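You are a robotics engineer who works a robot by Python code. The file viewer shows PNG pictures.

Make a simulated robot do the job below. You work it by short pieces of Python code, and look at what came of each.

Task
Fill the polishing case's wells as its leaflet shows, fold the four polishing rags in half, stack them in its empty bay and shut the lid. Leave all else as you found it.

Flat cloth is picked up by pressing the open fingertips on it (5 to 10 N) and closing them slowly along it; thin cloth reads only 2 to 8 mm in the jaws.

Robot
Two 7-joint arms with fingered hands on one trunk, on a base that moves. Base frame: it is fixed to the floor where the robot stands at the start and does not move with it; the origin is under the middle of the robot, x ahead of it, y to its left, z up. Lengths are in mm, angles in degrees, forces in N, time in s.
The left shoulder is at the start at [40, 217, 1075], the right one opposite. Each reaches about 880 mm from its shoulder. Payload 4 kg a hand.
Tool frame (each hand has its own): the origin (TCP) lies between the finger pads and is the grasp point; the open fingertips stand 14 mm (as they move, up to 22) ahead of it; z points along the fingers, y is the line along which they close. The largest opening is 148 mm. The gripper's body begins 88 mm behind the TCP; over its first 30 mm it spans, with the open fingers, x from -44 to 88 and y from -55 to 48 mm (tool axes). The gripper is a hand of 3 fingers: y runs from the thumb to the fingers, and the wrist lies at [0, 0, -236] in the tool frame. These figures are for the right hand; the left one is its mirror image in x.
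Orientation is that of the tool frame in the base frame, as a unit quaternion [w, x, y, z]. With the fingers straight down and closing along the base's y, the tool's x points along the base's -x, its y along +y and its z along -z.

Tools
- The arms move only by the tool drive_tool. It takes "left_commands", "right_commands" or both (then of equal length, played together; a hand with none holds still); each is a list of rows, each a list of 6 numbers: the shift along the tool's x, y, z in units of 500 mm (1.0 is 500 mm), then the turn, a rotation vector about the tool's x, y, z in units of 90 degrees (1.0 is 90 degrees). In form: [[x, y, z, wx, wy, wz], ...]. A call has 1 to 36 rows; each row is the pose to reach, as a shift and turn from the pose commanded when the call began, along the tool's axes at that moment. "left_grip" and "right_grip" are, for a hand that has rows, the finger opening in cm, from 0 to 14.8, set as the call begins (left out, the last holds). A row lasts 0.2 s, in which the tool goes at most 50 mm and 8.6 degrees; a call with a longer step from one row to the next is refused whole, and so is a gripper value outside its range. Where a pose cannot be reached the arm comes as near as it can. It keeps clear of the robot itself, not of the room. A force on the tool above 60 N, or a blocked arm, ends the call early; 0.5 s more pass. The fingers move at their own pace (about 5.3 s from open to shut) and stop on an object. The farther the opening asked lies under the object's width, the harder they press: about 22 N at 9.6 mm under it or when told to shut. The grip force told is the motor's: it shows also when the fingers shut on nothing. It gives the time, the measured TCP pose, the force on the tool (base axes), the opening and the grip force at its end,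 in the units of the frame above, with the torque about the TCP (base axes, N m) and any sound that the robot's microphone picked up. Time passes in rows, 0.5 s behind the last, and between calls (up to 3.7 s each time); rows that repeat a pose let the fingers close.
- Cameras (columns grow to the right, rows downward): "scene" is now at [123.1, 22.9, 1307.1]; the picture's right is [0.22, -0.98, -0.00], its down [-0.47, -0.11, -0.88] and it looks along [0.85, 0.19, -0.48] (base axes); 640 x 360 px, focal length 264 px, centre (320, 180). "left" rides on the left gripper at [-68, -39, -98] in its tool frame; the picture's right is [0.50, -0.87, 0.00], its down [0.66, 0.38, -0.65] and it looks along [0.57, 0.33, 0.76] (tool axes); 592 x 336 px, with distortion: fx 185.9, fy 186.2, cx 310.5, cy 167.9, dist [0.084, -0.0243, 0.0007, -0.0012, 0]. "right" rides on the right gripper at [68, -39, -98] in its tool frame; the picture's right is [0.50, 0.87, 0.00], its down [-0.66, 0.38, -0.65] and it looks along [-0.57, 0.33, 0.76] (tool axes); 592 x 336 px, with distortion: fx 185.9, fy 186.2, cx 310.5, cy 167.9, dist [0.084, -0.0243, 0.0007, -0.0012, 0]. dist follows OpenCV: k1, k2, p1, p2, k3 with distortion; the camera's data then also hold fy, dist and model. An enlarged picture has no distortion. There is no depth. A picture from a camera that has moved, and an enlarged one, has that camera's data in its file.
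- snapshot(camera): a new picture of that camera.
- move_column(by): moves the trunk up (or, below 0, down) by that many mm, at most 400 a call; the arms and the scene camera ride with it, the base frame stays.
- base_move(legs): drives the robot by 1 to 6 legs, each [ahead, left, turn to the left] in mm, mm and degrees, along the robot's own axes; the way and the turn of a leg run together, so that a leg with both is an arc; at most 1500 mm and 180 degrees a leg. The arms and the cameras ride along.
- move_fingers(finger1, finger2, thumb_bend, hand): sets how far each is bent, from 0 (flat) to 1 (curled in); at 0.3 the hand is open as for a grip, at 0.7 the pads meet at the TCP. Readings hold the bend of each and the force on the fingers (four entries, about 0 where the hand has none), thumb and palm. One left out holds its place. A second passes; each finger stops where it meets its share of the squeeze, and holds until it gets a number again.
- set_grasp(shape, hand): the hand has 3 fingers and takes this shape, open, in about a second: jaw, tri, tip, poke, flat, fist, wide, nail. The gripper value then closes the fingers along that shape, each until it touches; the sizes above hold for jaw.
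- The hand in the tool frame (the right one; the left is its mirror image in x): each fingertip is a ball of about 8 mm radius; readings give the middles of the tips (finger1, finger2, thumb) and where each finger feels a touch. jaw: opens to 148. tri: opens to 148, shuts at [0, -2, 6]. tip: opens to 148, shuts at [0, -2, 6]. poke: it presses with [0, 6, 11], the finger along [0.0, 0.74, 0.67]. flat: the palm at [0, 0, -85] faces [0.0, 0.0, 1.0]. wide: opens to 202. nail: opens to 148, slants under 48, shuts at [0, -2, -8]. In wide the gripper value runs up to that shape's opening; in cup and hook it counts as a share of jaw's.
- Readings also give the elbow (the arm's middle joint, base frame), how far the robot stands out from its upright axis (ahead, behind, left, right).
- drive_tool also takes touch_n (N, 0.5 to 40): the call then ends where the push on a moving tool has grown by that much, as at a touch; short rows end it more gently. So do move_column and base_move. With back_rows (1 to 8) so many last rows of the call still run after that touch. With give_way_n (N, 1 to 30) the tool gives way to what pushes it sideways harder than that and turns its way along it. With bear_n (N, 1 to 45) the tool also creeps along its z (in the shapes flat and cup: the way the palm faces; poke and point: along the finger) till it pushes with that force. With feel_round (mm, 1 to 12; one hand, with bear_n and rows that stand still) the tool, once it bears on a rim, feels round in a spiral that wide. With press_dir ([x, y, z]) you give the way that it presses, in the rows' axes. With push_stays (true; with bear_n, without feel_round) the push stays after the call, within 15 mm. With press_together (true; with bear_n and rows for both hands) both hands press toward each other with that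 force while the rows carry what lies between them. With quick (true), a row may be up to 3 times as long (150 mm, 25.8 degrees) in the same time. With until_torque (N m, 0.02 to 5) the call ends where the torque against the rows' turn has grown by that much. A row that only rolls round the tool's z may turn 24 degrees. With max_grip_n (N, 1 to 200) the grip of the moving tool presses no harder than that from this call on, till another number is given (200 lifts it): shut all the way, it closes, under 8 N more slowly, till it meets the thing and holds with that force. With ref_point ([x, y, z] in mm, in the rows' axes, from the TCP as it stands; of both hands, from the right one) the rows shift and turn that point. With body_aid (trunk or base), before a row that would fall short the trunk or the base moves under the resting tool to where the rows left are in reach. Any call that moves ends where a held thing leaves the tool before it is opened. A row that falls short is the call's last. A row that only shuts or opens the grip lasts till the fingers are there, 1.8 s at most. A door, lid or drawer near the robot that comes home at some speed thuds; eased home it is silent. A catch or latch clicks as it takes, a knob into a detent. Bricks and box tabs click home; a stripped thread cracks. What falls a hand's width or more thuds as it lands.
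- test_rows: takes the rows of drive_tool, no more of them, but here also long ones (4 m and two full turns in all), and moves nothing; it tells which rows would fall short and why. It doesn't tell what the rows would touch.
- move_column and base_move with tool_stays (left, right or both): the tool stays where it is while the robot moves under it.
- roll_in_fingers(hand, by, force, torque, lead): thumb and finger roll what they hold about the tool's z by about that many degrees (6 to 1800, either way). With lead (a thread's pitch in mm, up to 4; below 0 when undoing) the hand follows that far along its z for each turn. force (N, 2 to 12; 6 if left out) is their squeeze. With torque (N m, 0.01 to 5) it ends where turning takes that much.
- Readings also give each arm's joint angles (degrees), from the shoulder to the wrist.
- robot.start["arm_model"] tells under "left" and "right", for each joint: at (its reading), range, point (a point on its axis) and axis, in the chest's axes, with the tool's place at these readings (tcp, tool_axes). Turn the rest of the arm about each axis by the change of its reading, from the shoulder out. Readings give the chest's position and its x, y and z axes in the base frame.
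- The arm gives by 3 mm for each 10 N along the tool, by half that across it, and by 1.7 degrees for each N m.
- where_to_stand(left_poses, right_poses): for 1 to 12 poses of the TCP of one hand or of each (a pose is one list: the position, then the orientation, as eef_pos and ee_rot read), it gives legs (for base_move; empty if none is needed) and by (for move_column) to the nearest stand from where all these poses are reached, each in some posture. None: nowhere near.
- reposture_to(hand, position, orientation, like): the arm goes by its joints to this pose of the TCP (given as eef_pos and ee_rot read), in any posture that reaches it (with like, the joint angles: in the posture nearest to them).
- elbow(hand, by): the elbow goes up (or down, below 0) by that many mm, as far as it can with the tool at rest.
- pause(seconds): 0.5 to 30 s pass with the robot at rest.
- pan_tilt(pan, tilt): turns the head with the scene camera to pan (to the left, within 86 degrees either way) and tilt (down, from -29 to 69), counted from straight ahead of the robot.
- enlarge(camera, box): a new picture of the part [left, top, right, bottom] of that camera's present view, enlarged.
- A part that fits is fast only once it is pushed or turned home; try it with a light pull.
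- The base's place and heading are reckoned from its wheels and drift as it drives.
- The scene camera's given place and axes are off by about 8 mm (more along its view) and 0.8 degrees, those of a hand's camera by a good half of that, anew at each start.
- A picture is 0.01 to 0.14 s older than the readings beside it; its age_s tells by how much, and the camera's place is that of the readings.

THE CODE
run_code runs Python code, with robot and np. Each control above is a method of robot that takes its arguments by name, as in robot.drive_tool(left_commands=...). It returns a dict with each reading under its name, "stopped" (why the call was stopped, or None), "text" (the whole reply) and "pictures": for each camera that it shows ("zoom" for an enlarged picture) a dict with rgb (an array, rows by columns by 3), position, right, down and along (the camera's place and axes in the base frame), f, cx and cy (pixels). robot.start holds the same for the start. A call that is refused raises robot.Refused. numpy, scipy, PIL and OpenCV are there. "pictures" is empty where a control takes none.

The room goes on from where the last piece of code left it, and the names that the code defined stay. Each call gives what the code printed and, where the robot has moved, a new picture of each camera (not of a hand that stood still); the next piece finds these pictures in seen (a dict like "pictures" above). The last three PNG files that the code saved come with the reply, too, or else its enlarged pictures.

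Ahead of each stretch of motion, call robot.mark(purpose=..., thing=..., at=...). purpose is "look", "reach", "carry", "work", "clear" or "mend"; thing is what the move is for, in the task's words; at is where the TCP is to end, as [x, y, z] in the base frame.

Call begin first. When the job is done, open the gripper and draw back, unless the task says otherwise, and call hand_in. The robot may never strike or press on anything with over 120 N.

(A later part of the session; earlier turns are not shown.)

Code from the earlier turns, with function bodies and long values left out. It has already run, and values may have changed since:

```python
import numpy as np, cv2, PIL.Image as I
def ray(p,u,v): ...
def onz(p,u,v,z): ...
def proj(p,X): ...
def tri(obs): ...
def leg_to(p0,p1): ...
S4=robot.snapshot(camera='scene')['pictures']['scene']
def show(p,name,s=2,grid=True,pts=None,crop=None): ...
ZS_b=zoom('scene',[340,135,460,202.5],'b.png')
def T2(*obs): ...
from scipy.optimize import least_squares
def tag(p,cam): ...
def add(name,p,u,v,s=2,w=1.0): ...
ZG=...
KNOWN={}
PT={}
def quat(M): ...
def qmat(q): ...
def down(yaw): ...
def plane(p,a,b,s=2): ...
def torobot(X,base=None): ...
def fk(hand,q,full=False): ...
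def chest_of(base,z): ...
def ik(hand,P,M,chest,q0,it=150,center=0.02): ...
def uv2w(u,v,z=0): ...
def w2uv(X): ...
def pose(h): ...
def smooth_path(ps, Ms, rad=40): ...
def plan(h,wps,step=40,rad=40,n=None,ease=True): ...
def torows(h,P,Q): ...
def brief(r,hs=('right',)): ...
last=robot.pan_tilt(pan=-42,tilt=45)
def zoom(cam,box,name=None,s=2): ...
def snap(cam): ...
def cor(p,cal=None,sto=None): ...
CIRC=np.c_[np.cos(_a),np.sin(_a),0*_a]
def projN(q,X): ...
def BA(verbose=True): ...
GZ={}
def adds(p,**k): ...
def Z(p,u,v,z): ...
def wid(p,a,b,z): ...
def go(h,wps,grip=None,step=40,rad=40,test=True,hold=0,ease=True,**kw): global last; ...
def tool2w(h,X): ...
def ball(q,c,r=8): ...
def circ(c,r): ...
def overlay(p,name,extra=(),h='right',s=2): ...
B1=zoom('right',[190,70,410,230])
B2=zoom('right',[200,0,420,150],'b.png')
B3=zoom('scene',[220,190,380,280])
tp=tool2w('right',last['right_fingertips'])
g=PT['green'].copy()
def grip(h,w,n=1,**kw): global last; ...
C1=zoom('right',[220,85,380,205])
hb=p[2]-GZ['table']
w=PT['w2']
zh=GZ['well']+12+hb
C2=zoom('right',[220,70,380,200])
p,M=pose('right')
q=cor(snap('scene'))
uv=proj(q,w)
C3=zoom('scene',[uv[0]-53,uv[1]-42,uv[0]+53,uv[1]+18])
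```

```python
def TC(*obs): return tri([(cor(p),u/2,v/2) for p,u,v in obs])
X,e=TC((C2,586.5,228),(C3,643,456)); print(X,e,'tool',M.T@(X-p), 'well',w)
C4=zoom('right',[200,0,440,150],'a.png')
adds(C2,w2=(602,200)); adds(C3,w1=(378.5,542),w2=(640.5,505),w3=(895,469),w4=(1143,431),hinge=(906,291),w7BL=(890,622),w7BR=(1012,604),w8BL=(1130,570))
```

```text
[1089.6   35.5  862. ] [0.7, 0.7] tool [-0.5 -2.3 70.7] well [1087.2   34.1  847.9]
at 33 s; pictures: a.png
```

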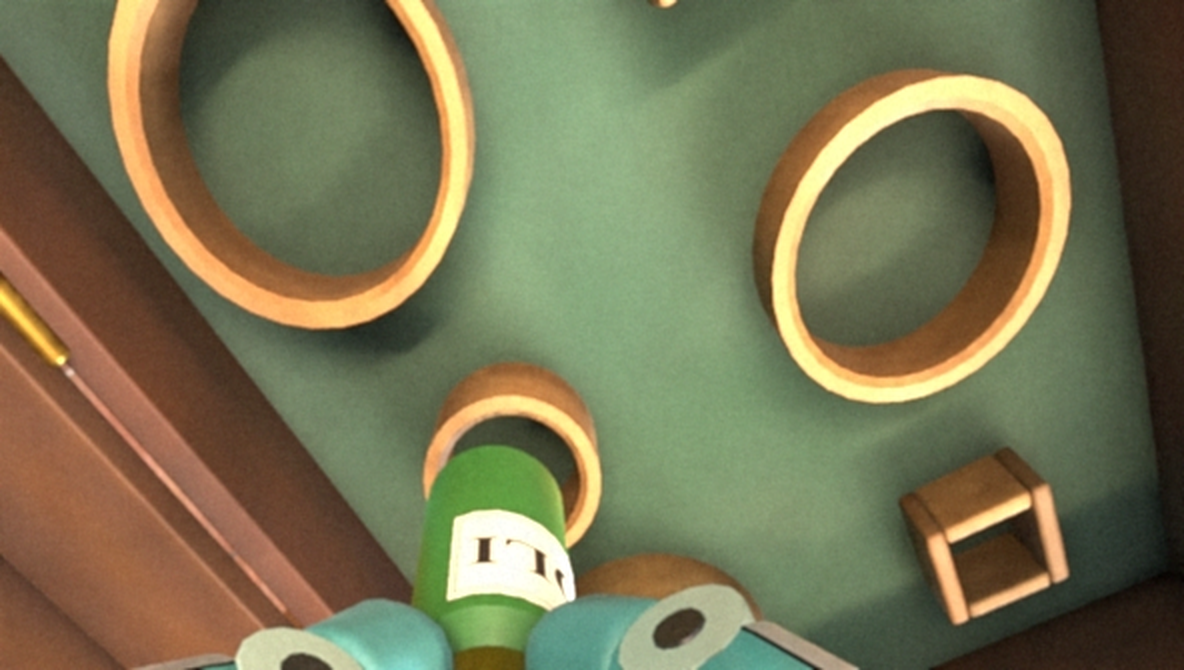

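```python
adds(C4,w6=(921,240),w5=(998,556))
BA(verbose=['w1','w2','w3','w4','w5','w6'])
X,e=TC((C2,586.5,228),(C3,643,456)); w=PT['w2']; d=w-X; print(d,e)
p,M=pose('right'); hb=p[2]-X[2]
robot.mark(purpose="carry", thing="green bottle", at=[float(p[0]+d[0]),float(p[1]+d[1]),float(826+hb)])
go('right',[[p[0]+d[0],p[1]+d[1],GZ['well']+6+hb],[p[0]+d[0],p[1]+d[1],821+hb]],step=5,rad=3,touch_n=4,ease=False)
print('foot z',last['right_eef_pos'][2]-hb)
```

```text
scene [-2.34, -1.28, -14.07, -0.14, -0.83, 0.2] +- [1.14, 1.2, 1.07, 0.1, 0.09, 0.06]
left [-0.3, -0.68, -7.18, 0.13, -0.09, -0.22] +- [1.81, 1.87, 1.74, 0.24, 0.21, 0.19]
right [8.06, -2.2, 5.77, 0.32, -0.13, -0.11] +- [0.48, 0.58, 1.29, 0.06, 0.09, 0.04]
{'table': 817.6, 'well': 847.3, 'hinge': 869.7, 'tan': 879.8, 'rim': 867.1} {0: [-2.06, -0.32, 0.12], 1: [0.0, 0.0, 0.0]}
w1 [1017.5   39.3  847.2] [0.9 1.  1.5] [0.6, 2.8, 0.2, 0.5]
w2 [1087.2   34.6  847.5] [0.9 0.7 1.5] [0.3, 0.2, 0.5, 0.3, 0.2]
w3 [1157.2   30.9  847.2] [0.9 0.9 1.5] [0.4, 0.9, 0.5, 0.1, 0.1]
w4 [1227.    27.1  847.5] [0.9 1.1 1.5] [0.2, 0.9, 0.7, 0.4]
w5 [1012.4  -47.3  847. ] [0.8 0.6 1.4] [0.3, 1.0, 0.8, 0.6, 0.6]
w6 [1082.   -51.3  847.4] [0.8 0.6 1.4] [1.2, 0.5, 0.5, 1.0, 0.2]
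[ -2.3  -1.1 -14.4] [0.7, 0.7]
t 35.2 stopped: stopped in row 9 (right hand): the force on the tool changed by as much as was asked; the commanded pose now lies on the row's line, as far along as the tool got ["right joints allow a turn about the tool's z of: [120.0, -230.0]", "stopped in row 9 (right hand): the force on the tool changed by as much as was asked; the commanded pose now lies on the row's line, as far along as the tool got"]
right pos [1085.4, 32.9, 898.6] uv [-97.7 475.  898.6] F [0.8, 0.3, 1.3] w 16.3 gf 11.6 ff [12.7, 10.3, 0.0, 0.0, 10.8, 0.0] 
  tips [[12.4, 8.5, 6.0], [-11.9, 7.9, 4.9], [0.1, -15.3, 5.1]] q [87.9, 43.1, -91.6, 46.5, -121.8, 104.7, 60.1] chest z 1163.6
foot z 827.7871410758264
at 35 s; pictures: scene, right
```

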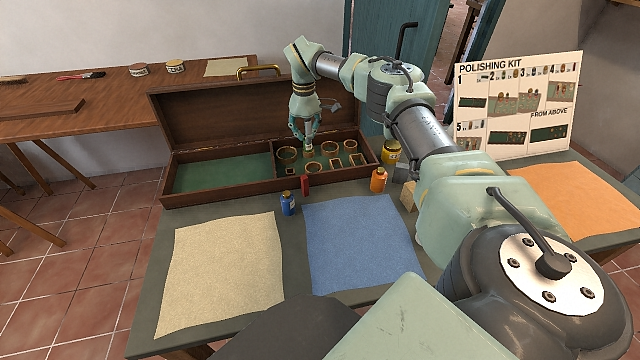

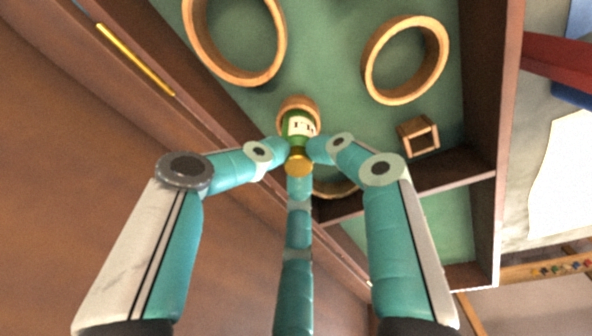

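```python
q=cor(C3)
for n,r_,vb in (('w2',19,610),('w3',29.4,597),('w1',33.7,685)):
    zs=np.arange(815,835,0.25); vv=[projN(q,np.array([*PT[n][:2],z])+r_*CIRC)[:,1].max()*2 for z in zs]
    print(n,'floor z',zs[np.argmin(np.abs(np.array(vv)-vb))])
def scenezoom(X,name,w=53,dy=-12,extra=(),h='right'):
    uv=proj(cor(snap('scene')),X); hh=w*9/16
    z=zoom('scene',[uv[0]-w,uv[1]-hh+dy,uv[0]+w,uv[1]+hh+dy]); show(cor(z),name,pts=list(extra)); return z
scenezoom(PT['w2'],'a.png');
```

```text
w2 floor z 826.5
w3 floor z 826.5
w1 floor z 826.25
at 35 s; pictures: a.png
```

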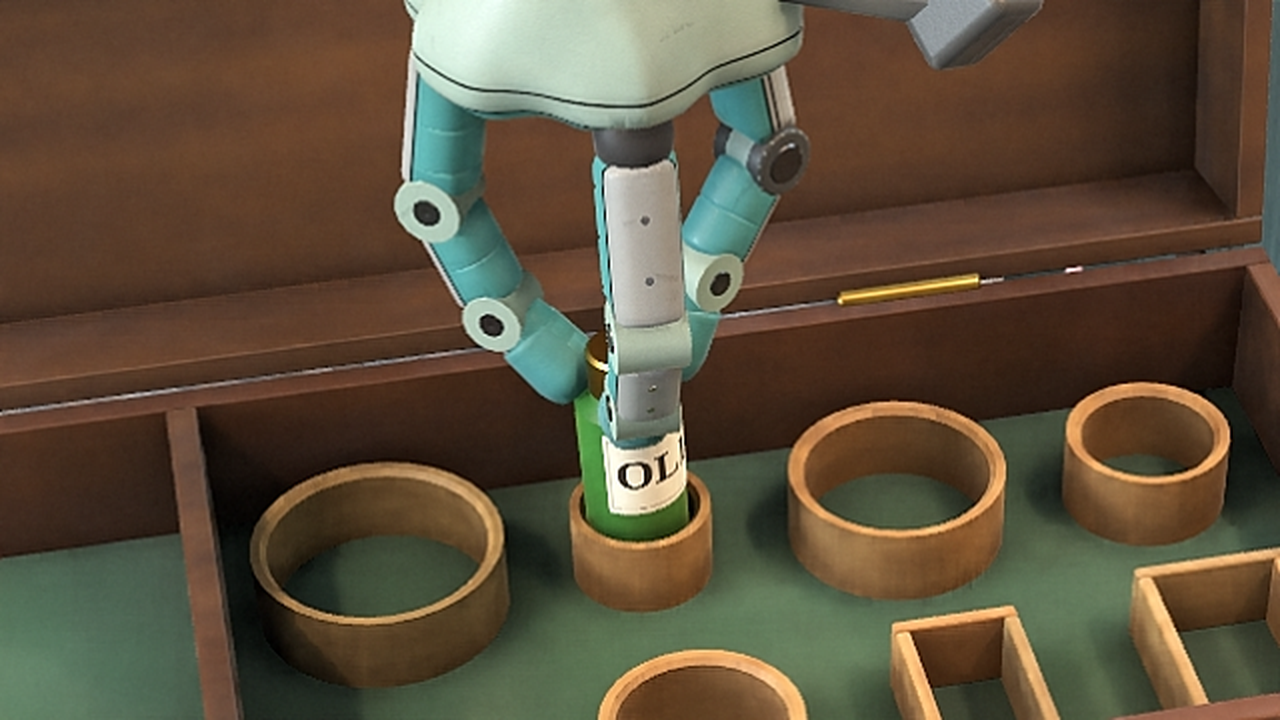

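```python
print('leaflet corners',w2uv(Z(S4,955,388,818)),w2uv(Z(S4,920,300,818)))
FLOOR=826.5
robot.mark(purpose="clear", thing="green bottle", at=[1085,33,930])
grip('right',34)
p,M=pose('right'); y=PT['yellow'].copy()
robot.mark(purpose="reach", thing="yellow jar", at=[float(y[0]),float(y[1]),float(y[2])])
go('right',[[p[0],p[1],955],[y[0],y[1],960],([y[0],y[1],y[2]+32],down(206.4))],grip=80,step=35,rad=35)
D1=zoom('right',[190,50,410,220])
overlay(D1,'a.png',[circ(y,27),circ([y[0],y[1],GZ['table']],28)])
D2=scenezoom(y,'b.png',extra=[circ(y,27)])
```

```text
leaflet corners [334.2 324.1 818. ] [327.1 513.4 818. ]
t 36.8 stopped: None ["right joints allow a turn about the tool's z of: [120.0, -230.0]"]
right pos [1085.5, 32.6, 898.7] uv [-97.6 474.7 898.7] F [0.5, 0.7, 0.6] w 33.8 gf 0.1 ff [0.0, 0.0, 0.0, 0.0, 0.0, 0.0] 
  tips [[21.0, 13.2, 5.4], [-21.8, 12.7, 6.0], [-0.2, -24.7, 6.8]] q [87.9, 43.2, -91.6, 46.7, -121.8, 104.7, 60.2] chest z 1163.6
t 40.4 stopped: None ["right joints allow a turn about the tool's z of: [130.0, -220.0]"]
right pos [1335.7, -45.5, 908.3] uv [157.  412.5 908.3] F [0.5, -0.2, 0.4] w 79.2 gf 0.1 ff [0.1, 0.0, 0.1, 0.1, 0.1, 0.1] 
  tips [[40.7, 23.4, 6.0], [-41.5, 24.3, 5.9], [-0.6, -47.9, 5.7]] q [91.3, 75.6, -95.7, 64.3, -120.2, 103.8, 45.7] chest z 1163.6
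at 40 s; pictures: scene, right, a.png, b.png
```

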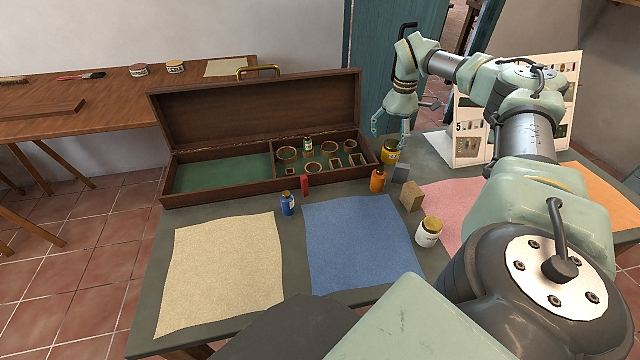

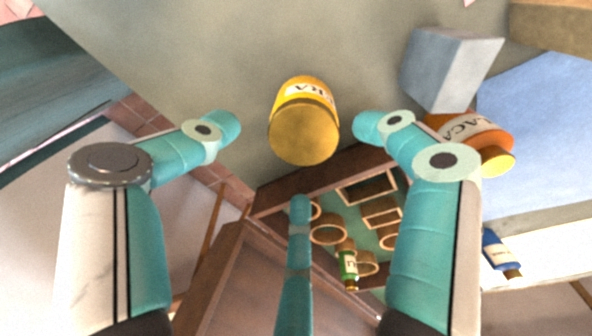

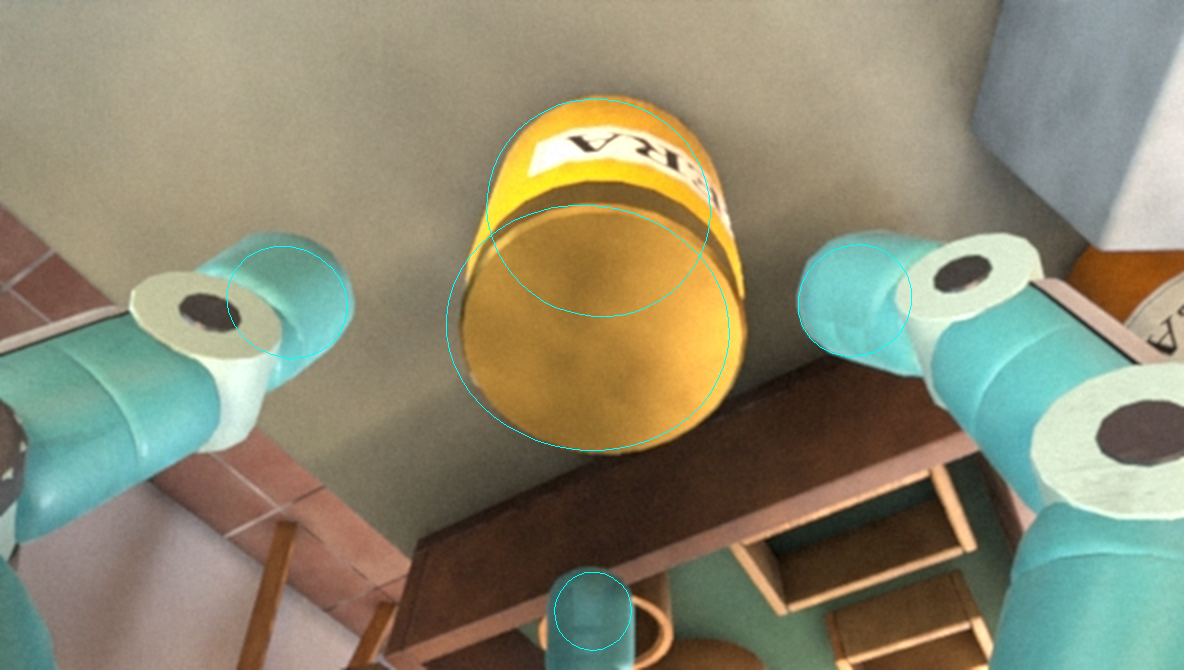

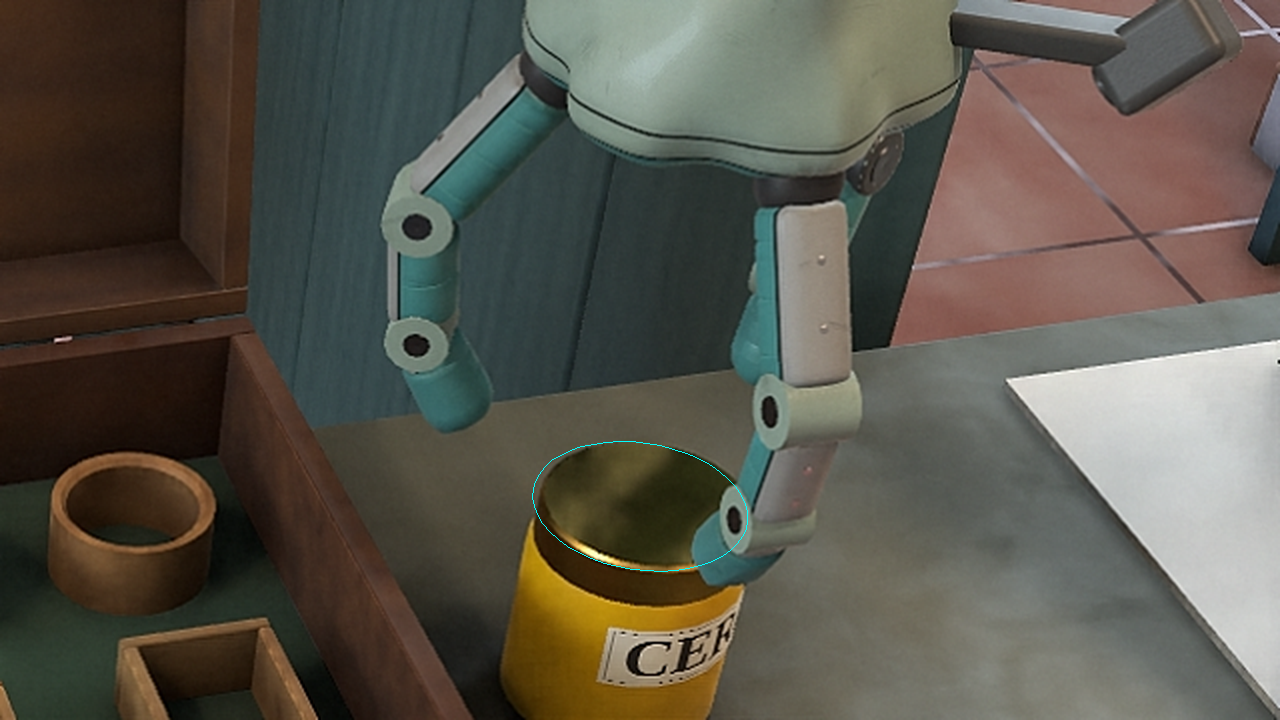

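```python
adds(D1,yellow=(604,329)); adds(D2,yellow=(646,506),w4=(133,499),w8BL=(118,641),w8BR=(266,618))
D3=zoom('right',[370,0,592,200],'a.png')
D4=zoom('scene',[360,160,480,255],'b.png')
BA(verbose=['yellow','w4'])
y=PT['yellow'].copy()
robot.mark(purpose="reach", thing="yellow jar", at=[float(y[0]),float(y[1]),float(y[2])])
go('right',[[y[0],y[1],y[2]-0.5]],step=15)
grip('right',35,n=3,max_grip_n=16);
```

```text
scene [-2.32, -1.44, -14.2, -0.16, -0.82, 0.19] +- [1.14, 1.19, 1.06, 0.1, 0.09, 0.06]
left [-0.16, -0.56, -7.24, 0.12, -0.08, -0.23] +- [1.8, 1.86, 1.73, 0.24, 0.21, 0.19]
right [8.09, -2.17, 5.69, 0.33, -0.12, -0.11] +- [0.47, 0.58, 1.28, 0.06, 0.09, 0.04]
{'table': 817.7, 'well': 847.3, 'hinge': 869.8, 'tan': 880.0, 'rim': 867.3} {0: [-2.16, -0.29, 0.12], 1: [0.0, 0.0, 0.0]}
w4 [1227.1   27.   847.6] [0.9 1.  1.5] [0.4, 1.2, 0.5, 0.2, 1.2]
yellow [1335.6  -49.   878.9] [0.8 0.8 1.5] [0.7, 2.1, 2.6, 0.4, 0.4]
t 41.6 stopped: None ["right joints allow a turn about the tool's z of: [120.0, -220.0]"]
right pos [1335.7, -48.7, 878.7] uv [157.2 409.3 878.7] F [0.6, 0.2, 0.7] w 79.2 gf 0.0 ff [0.0, 0.1, 0.1, 0.1, 0.0, 0.0] 
  tips [[40.7, 23.4, 6.0], [-41.5, 24.3, 5.9], [-0.6, -47.9, 5.7]] q [86.5, 75.7, -94.9, 64.9, -117.2, 98.2, 48.6] chest z 1163.6
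t 43.2 stopped: None ["right joints allow a turn about the tool's z of: [120.0, -220.0]"]
right pos [1335.6, -48.9, 878.1] uv [157.1 409.1 878.1] F [0.3, 0.4, 0.5] w 49.0 gf 15.9 ff [15.1, 12.4, 0.0, 0.0, 14.7, 0.1] 
  tips [[27.8, 16.6, 4.7], [-25.3, 16.3, 4.5], [-0.7, -31.4, 4.8]] q [86.4, 75.8, -94.9, 64.9, -117.1, 98.1, 48.7] chest z 1163.6
at 43 s; pictures: scene, right, a.png, b.png
```

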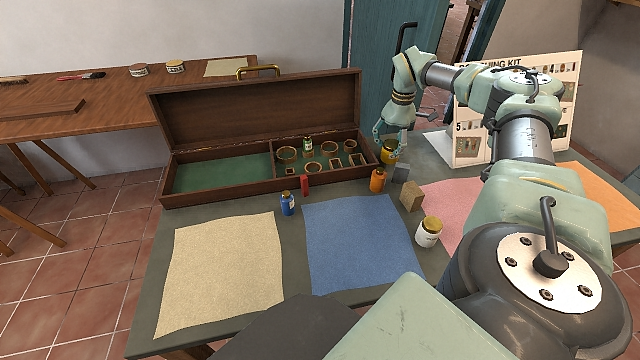

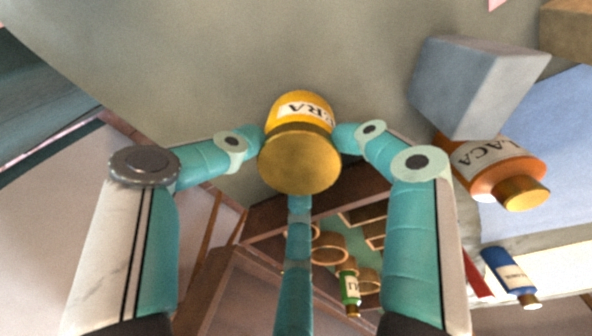

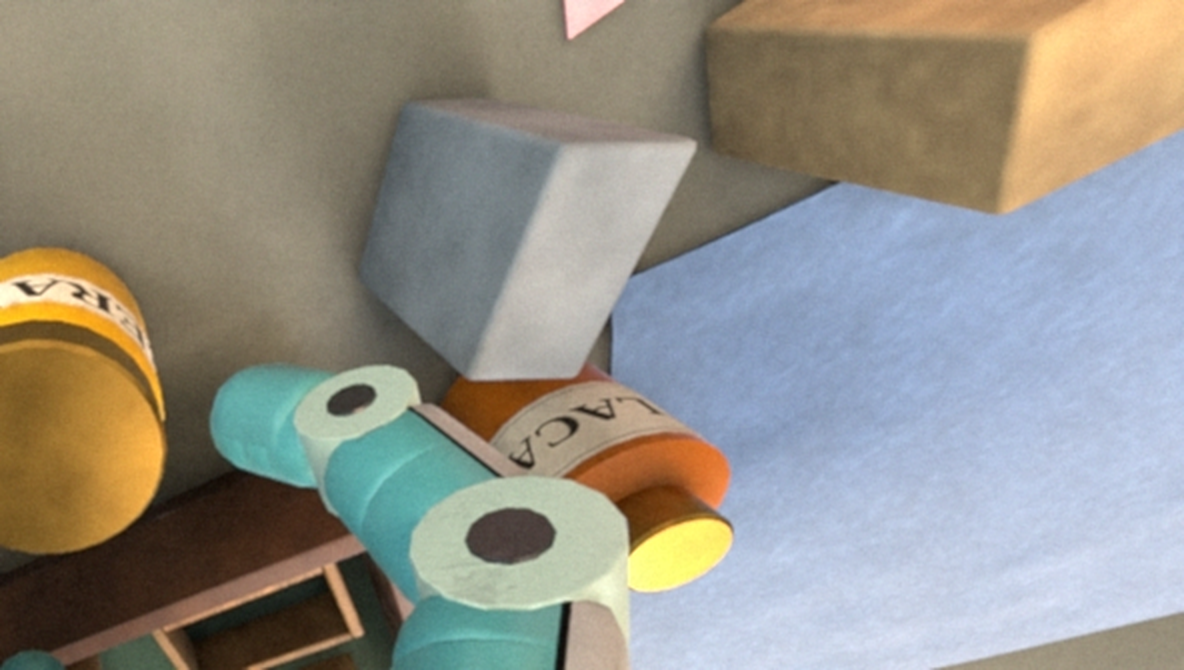

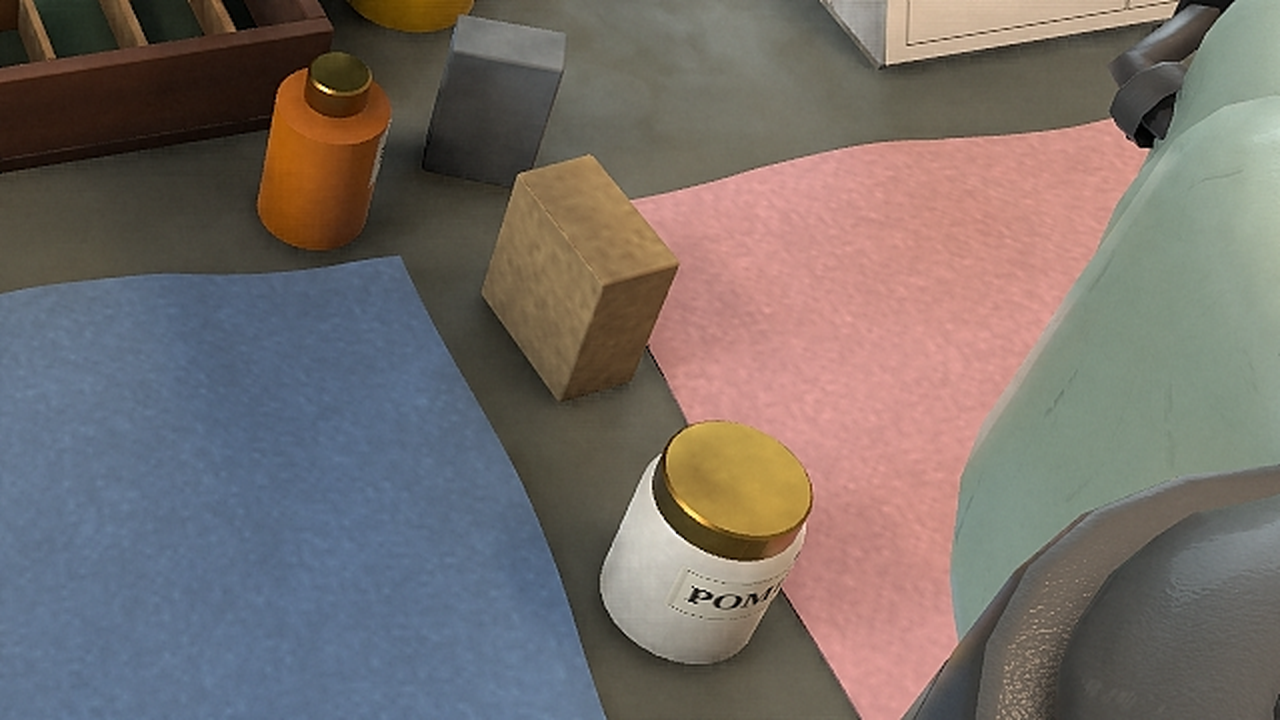

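```python
adds(D3,greyBR=(561,141),greyFR=(697,140),greyFL=(577,380),greyBL=(470,380),tanBL=(1002,213),tanBR=(1030,38),orange=(675,552))
adds(D4,greyBL=(458,14),greyBR=(566,33),greyFR=(561,72),greyFL=(451,51),tanBL=(517,174),tanBR=(591,154),tanFR=(679,265),tanFL=(603,287),white=(738,478),orange=(341,74),ragB=(401,256))
adds(ZS_b,greyBL=(640,322),greyBR=(798,389),greyFR=(757,441),greyFL=(596,369))
ZG['greyt']=dict(greyBL=0,greyBR=0,greyFR=0,greyFL=0)
BA(verbose=['orange','white','blue','greyBL','greyBR','greyFR','greyFL','tanBL','tanBR','tanFL','tanFR'])
def carry(well,rfoot,rwell,ztravel=975,yaw=None,via=None,gap=10):
    global hb,H1,H2
    p,M=pose('right'); hb=p[2]-GZ['table']; w=PT[well]; zh=GZ['well']+gap+hb
    M2=down(206.4 if yaw is None else yaw)
    go('right',[[p[0],p[1],ztravel]]+(via or [])+[([w[0],w[1],ztravel],M2),[w[0],w[1],zh]],step=40,rad=35)
    p,M=pose('right'); foot=p+M[:,2]*hb
    H1=zoom('right',[220,60,380,190]); ex=[circ(foot,rfoot),circ(w,rwell)]
    show(cor(H1),'a.png',pts=ex); H2=scenezoom(w,'b.png',extra=ex)
    print('pred foot',foot,[(2*proj(cor(z),foot)).round(0) for z in (H1,H2)])
w=PT['w1']
robot.mark(purpose="carry", thing="yellow jar", at=[float(w[0]),float(w[1]),887.])
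carry('w1',28,33.7)
```

```text
scene [-1.99, -1.98, -14.17, -0.19, -0.85, 0.18] +- [1.03, 1.1, 0.99, 0.09, 0.08, 0.05]
left [0.26, -0.38, -7.48, 0.11, -0.06, -0.25] +- [1.75, 1.84, 1.67, 0.23, 0.21, 0.19]
right [8.19, -2.2, 5.53, 0.32, -0.12, -0.11] +- [0.43, 0.58, 1.24, 0.06, 0.07, 0.04]
{'table': 818.3, 'well': 847.5, 'hinge': 870.0, 'tan': 880.7, 'rim': 867.5, 'greyt': 881.0} {0: [-2.45, -0.38, 0.09], 1: [0.0, 0.0, 0.0]}
blue [ 983.1 -171.6  891. ] [0.7 0.7 1.4] [1.2, 1.8, 0.4, 0.3]
greyBL [1305.6 -130.6  881.2] [0.7 0.5 1.2] [0.6, 0.3, 0.6]
greyBR [1339.2 -151.1  881. ] [0.7 0.5 1.2] [0.8, 0.3, 0.9]
greyFL [1293.9 -148.3  881.1] [0.7 0.5 1.2] [0.9, 0.4, 1.4]
greyFR [1327.6 -169.1  880.7] [0.7 0.5 1.2] [0.2, 0.7, 0.5]
orange [1243.7 -157.   890.9] [0.7 0.5 1.2] [0.7, 0.3, 0.3, 0.1, 0.9]
tanBL [1287.1 -211.5  880.9] [0.6 0.5 1.1] [0.4, 0.3, 0.4, 0.3]
tanBR [1316.2 -209.3  880.9] [0.6 0.5 1.1] [0.3, 0.7, 0.6, 0.8]
tanFL [1289.9 -264.5  880.6] [0.7 0.7 1.2] [0.4, 0.6, 1.0]
tanFR [1318.8 -262.7  880.6] [0.7 0.7 1.2] [1.0, 0.1, 1.2]
white [1286.8 -346.1  885.6] [0.7 0.7 1.4] [0.4, 0.5, 0.2]
t 47.3 stopped: None ["right joints allow a turn about the tool's z of: [120.0, -230.0]"]
right pos [1017.6, 39.2, 916.8] uv [-165.8  477.   916.8] F [0.4, 1.1, -1.0] w 49.8 gf 15.9 ff [15.3, 12.7, 0.0, 0.0, 15.7, 0.0] 
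  tips [[28.5, 16.0, 4.9], [-25.8, 15.5, 4.8], [-0.7, -31.4, 4.8]] q [89.0, 33.6, -89.1, 38.6, -125.6, 108.4, 60.0] chest z 1163.6
pred foot [1017.5   39.3  857. ] [array([598., 314.]), array([636., 475.])]
at 47 s; pictures: scene, right, a.png, b.png
```

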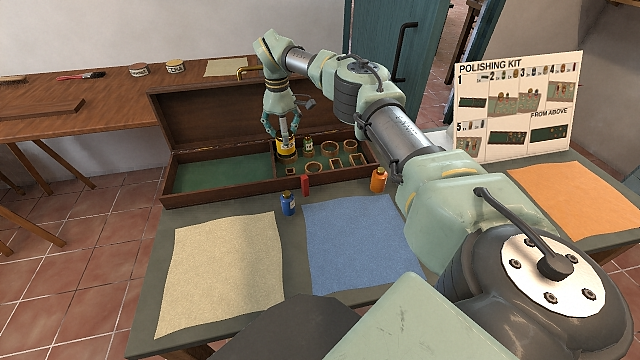

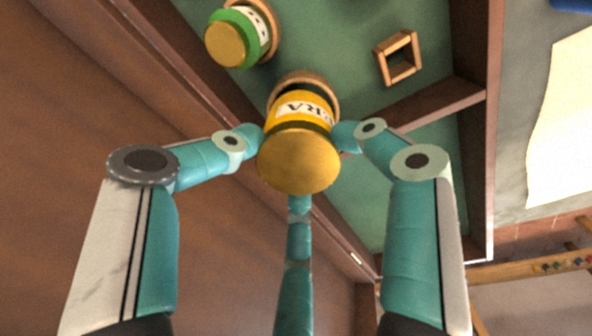

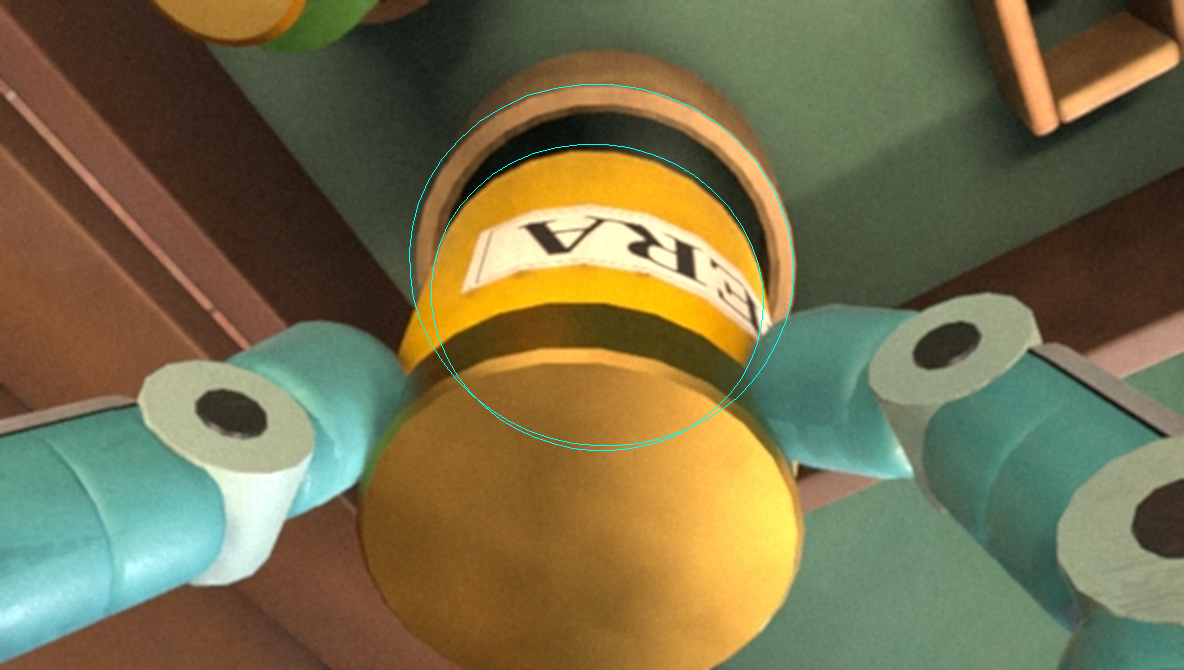

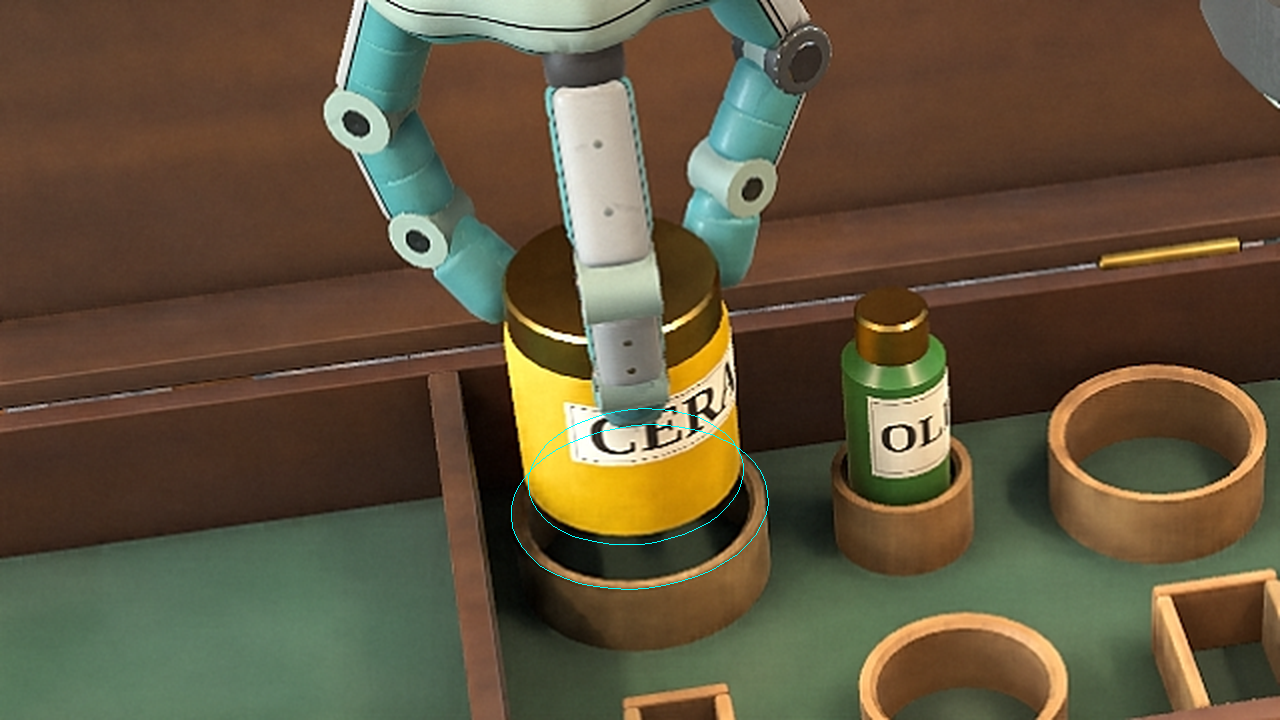

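```python
def insert(well,dH=(0,0),dS=(0,0),extra=(0,0),touch=4):
    p,M=pose('right'); foot=p+M[:,2]*hb
    a=2*proj(cor(H1),foot)+dH; b=2*proj(cor(H2),foot)+dS
    X,e=TC((H1,*a),(H2,*b)); d=(PT[well]-X)[:2]+extra; print('foot',X,e,'shift',d)
    go('right',[[p[0]+d[0],p[1]+d[1],GZ['well']+5+hb],[p[0]+d[0],p[1]+d[1],FLOOR-4+hb]],step=5,rad=3,touch_n=touch,ease=False)
    fz=last['right_eef_pos'][2]-hb; print('foot z',fz); return fz
fz=insert('w1',(-2,7),(0,-8))
scenezoom(PT['w1'],'a.png');
```

```text
foot [1017.7   39.4  859.5] [0.1, 0.1] shift [-0.3 -0.6]
t 49.3 stopped: None ["right joints allow a turn about the tool's z of: [120.0, -230.0]"]
right pos [1017.5, 38.0, 884.2] uv [-165.8  475.8  884.2] F [-0.1, 1.5, 1.7] w 49.8 gf 15.4 ff [14.9, 12.7, 0.0, 0.1, 17.0, 0.0] 
  tips [[28.5, 16.0, 4.9], [-25.8, 14.3, 4.5], [0.0, -31.8, 5.2]] q [85.5, 33.4, -87.8, 38.3, -125.1, 104.5, 61.8] chest z 1163.7
foot z 824.3760866847723
at 49 s; pictures: scene, right, a.png
```

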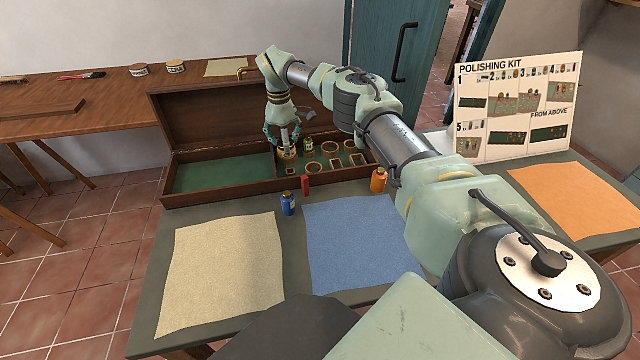

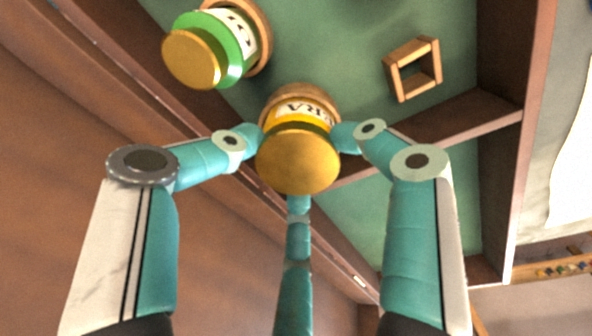

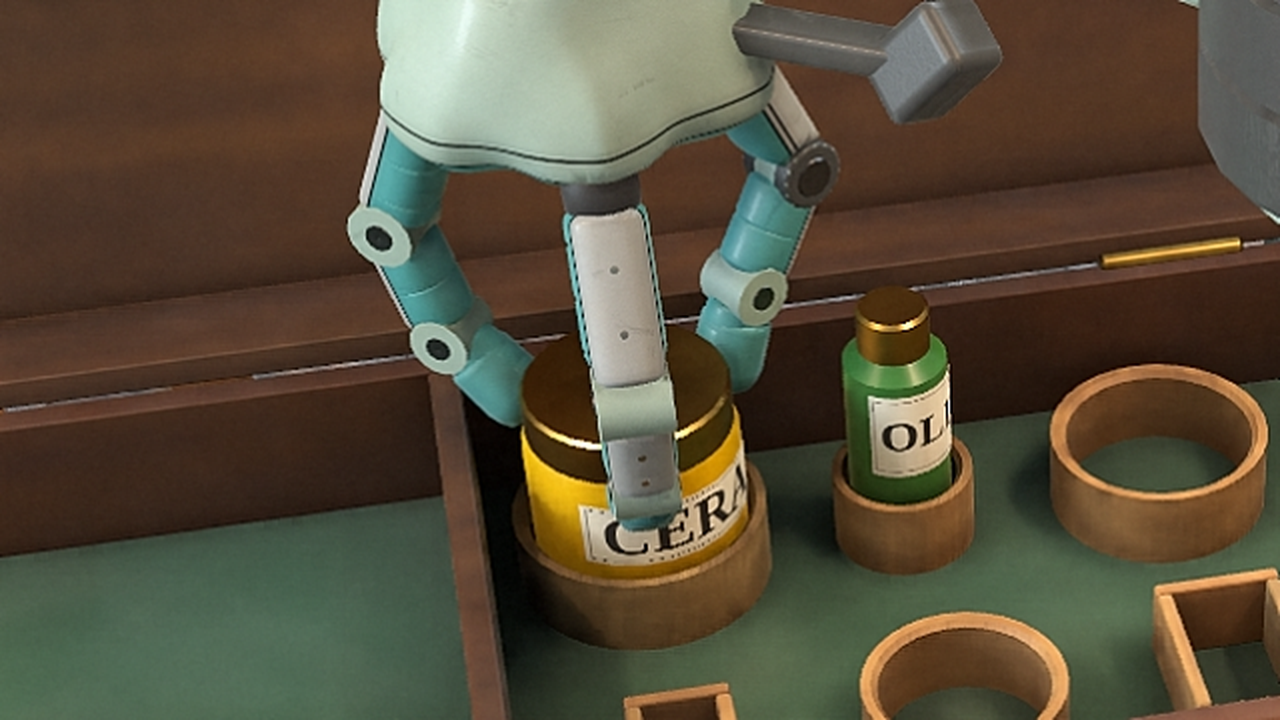

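```python
def fl(X): return [float(x) for x in X]
def release_and_reach(prev,wrel,name,X,wopen,yaw=206.4,ztr=945,via=None):
    p,M=pose('right')
    robot.mark(purpose="clear", thing=prev, at=fl([p[0],p[1],ztr]))
    grip('right',wrel)
    robot.mark(purpose="reach", thing=name, at=fl(X))
    go('right',[[p[0],p[1],ztr]]+(via or [])+[([X[0],X[1],ztr],down(yaw)),X],grip=wopen,step=32,rad=25)
b=PT['blue'].copy()
p,M=pose('right')
robot.mark(purpose="clear", thing="yellow jar", at=fl([p[0],p[1],945]))
grip('right',64)
go('right',[[p[0],p[1],912]],step=20,ease=False)
robot.mark(purpose="reach", thing="blue bottle", at=fl(b))
go('right',[[p[0],p[1]-10,945],([b[0],b[1],945],down(206.4)),b],grip=38,step=32,rad=25)
E1=zoom('right',[220,85,380,205]); overlay(E1,'a.png',[circ(b,10)])
grip('right',5,n=3,max_grip_n=12);
```

```text
t 50.5 stopped: None ["right joints allow a turn about the tool's z of: [120.0, -230.0]"]
right pos [1017.4, 37.9, 882.5] uv [-165.9  475.7  882.5] F [0.0, 0.5, 0.0] w 64.3 gf 0.0 ff [0.1, 0.0, 0.0, 0.1, 0.1, 0.1] 
  tips [[34.6, 20.5, 4.5], [-35.8, 19.7, 6.5], [-0.6, -39.8, 5.6]] q [85.3, 33.3, -87.8, 38.2, -125.0, 104.4, 61.8] chest z 1163.6
t 51.5 stopped: None ["right joints allow a turn about the tool's z of: [120.0, -230.0]"]
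right pos [1018.0, 38.2, 912.0] uv [-165.3  476.1  912. ] F [0.4, 0.2, -0.4] w 64.3 gf 0.0 ff [0.0, 0.0, 0.0, 0.0, 0.0, 0.1] 
  tips [[34.6, 20.5, 4.5], [-35.8, 19.7, 6.5], [-0.6, -39.8, 5.6]] q [88.5, 33.9, -89.1, 39.2, -125.3, 107.7, 60.7] chest z 1163.6
t 55.0 stopped: None ["right joints allow a turn about the tool's z of: [80.0, -290.0]"]
right pos [982.7, -171.2, 890.8] uv [-187.4  264.9  890.8] F [0.3, 0.1, 0.5] w 38.7 gf 0.1 ff [0.0, 0.1, 0.1, 0.0, 0.0, 0.1] 
  tips [[22.9, 13.8, 6.6], [-21.8, 13.3, 6.6], [0.3, -26.7, 6.4]] q [81.3, 52.1, -84.7, 107.5, -130.9, 109.6, 109.5] chest z 1165.6
t 56.3 stopped: None ["right joints allow a turn about the tool's z of: [80.0, -290.0]"]
right pos [982.8, -170.9, 891.2] uv [-187.3  265.2  891.2] F [0.3, 0.5, 0.4] w 24.3 gf 8.8 ff [5.5, 4.9, 0.1, 0.1, 4.9, 0.1] 
  tips [[15.8, 8.7, 4.6], [-15.8, 9.1, 4.8], [0.1, -17.4, 4.3]] q [81.3, 52.1, -84.7, 107.5, -130.9, 109.6, 109.5] chest z 1165.6
at 56 s; pictures: scene, right, a.png
```

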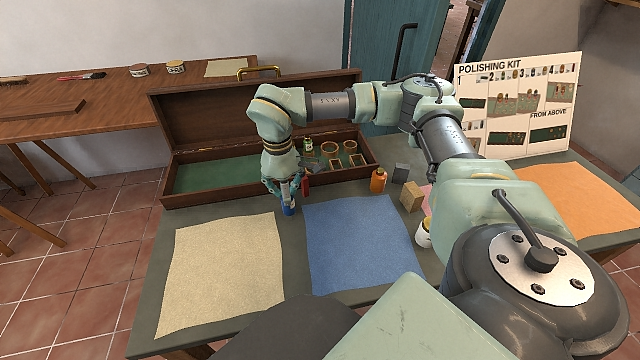

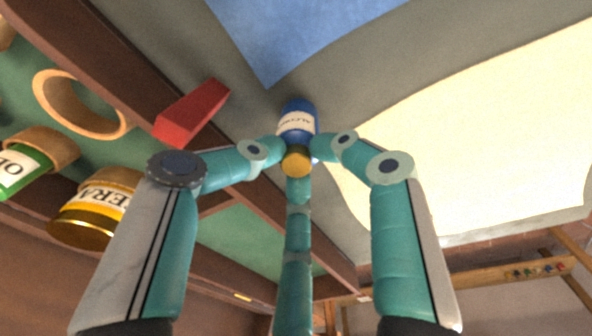

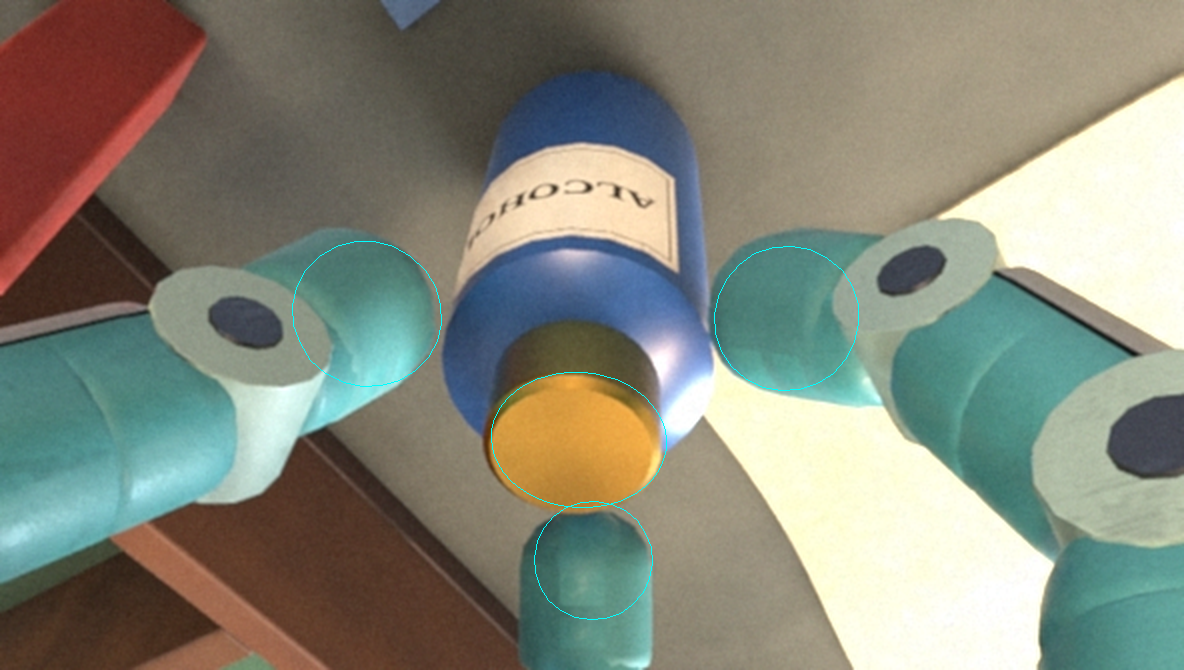

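```python
w=PT['w4']
robot.mark(purpose="carry", thing="blue bottle", at=fl([w[0],w[1],899]))
carry('w4',17,22.6,ztravel=992)
```

```text
t 60.5 stopped: None ["right joints allow a turn about the tool's z of: [130.0, -220.0]"]
right pos [1226.0, 27.1, 931.0] uv [ 43. 478. 931.] F [0.0, 0.6, -0.8] w 23.8 gf 11.9 ff [8.3, 8.5, 0.1, 0.1, 8.7, 0.1] 
  tips [[15.8, 8.7, 4.6], [-15.1, 9.2, 5.2], [0.1, -17.4, 4.3]] q [91.6, 55.7, -92.7, 45.4, -123.2, 108.6, 44.5] chest z 1165.6
pred foot [1225.9   27.   858.1] [array([600., 281.]), array([639., 475.])]
at 60 s; pictures: scene, right, a.png, b.png
```

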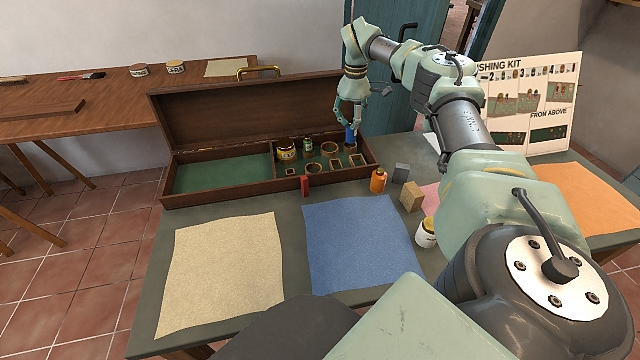

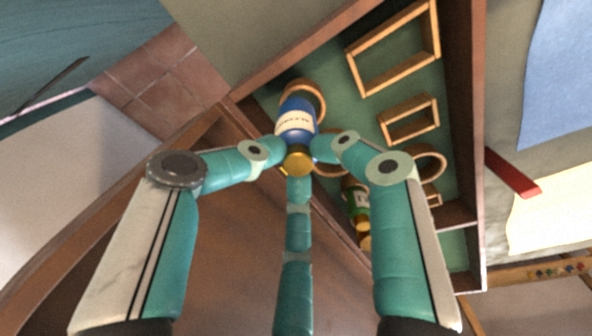

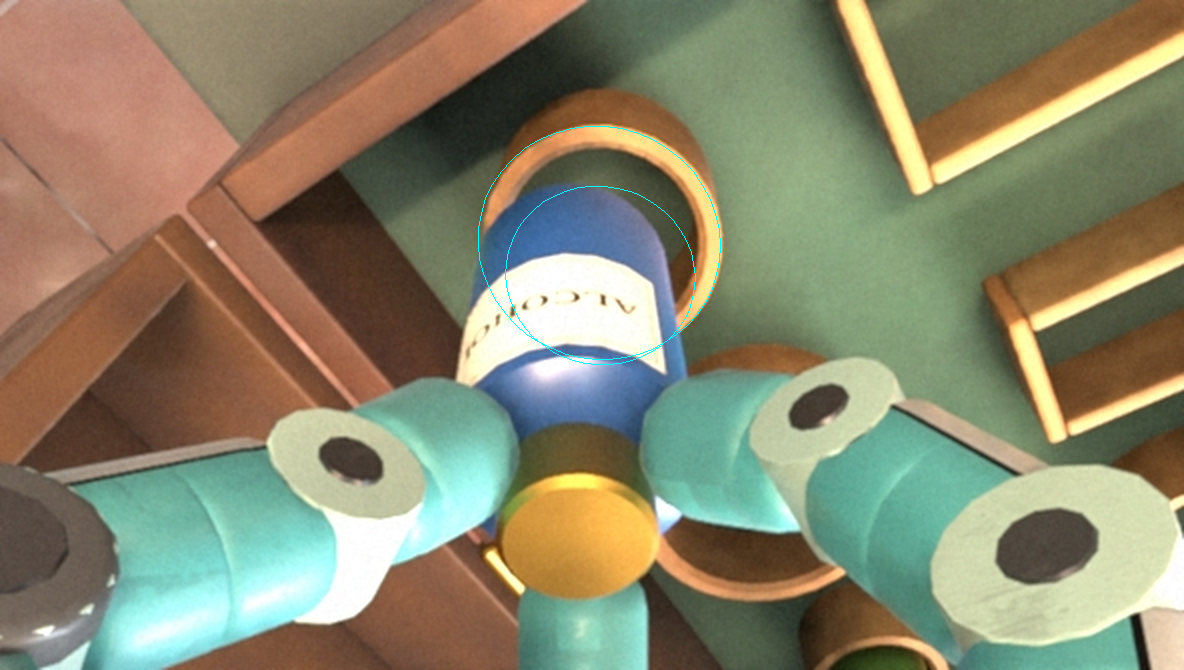

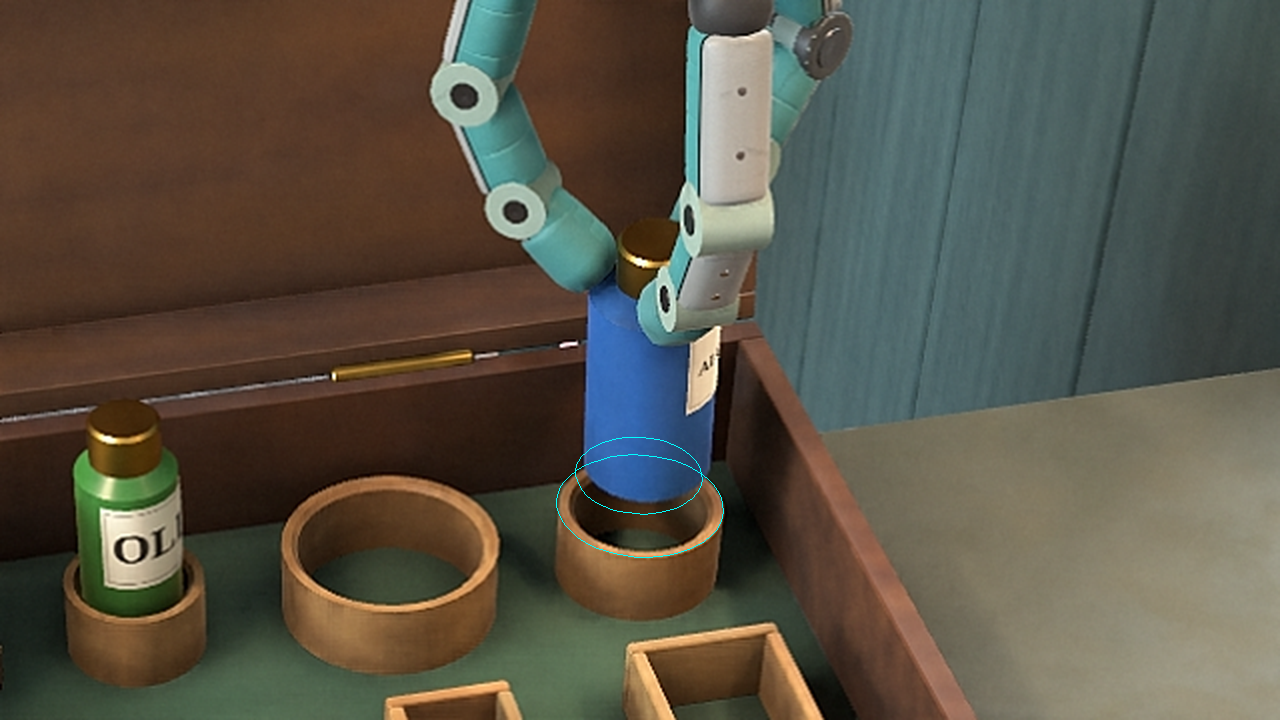

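```python
E2=zoom('right',[320,0,500,160],'c.png')
def axis_fix(footH,footS,topH,topS,rf,rt):
    def fitc(a,b,r_):
        X0,e=TC((H1,*a),(H2,*b))
        def f(X):
            o=[]
            for z,m in ((H1,a),(H2,b)):
                uv=projN(cor(z),X+r_*CIRC); o+=list(uv.min(0)+uv.max(0)-np.array(m))
            return o
        s=least_squares(f,X0); return s.x,s.fun
    Fo,e1=fitc(footH,footS,rf); To,e2=fitc(topH,topS,rt); ax=(To-Fo)/np.linalg.norm(To-Fo)
    print('foot',Fo,e1,'top',To,e2,'tilt',np.degrees(np.arccos(ax[2])),'len',np.linalg.norm(To-Fo)); return Fo,ax
Fo,ax=axis_fix((573,274),(647,461),(579,537),(654,243),17,10)
```

```text
foot [1229.4   30.4  859.7] [-0.   0.1  0.1  0.1] top [1225.3   27.6  930.1] [-0.4  1.5  2.   2.5] tilt 4.001696535946834 len 70.55439775122134
at 60 s; pictures: c.png
```

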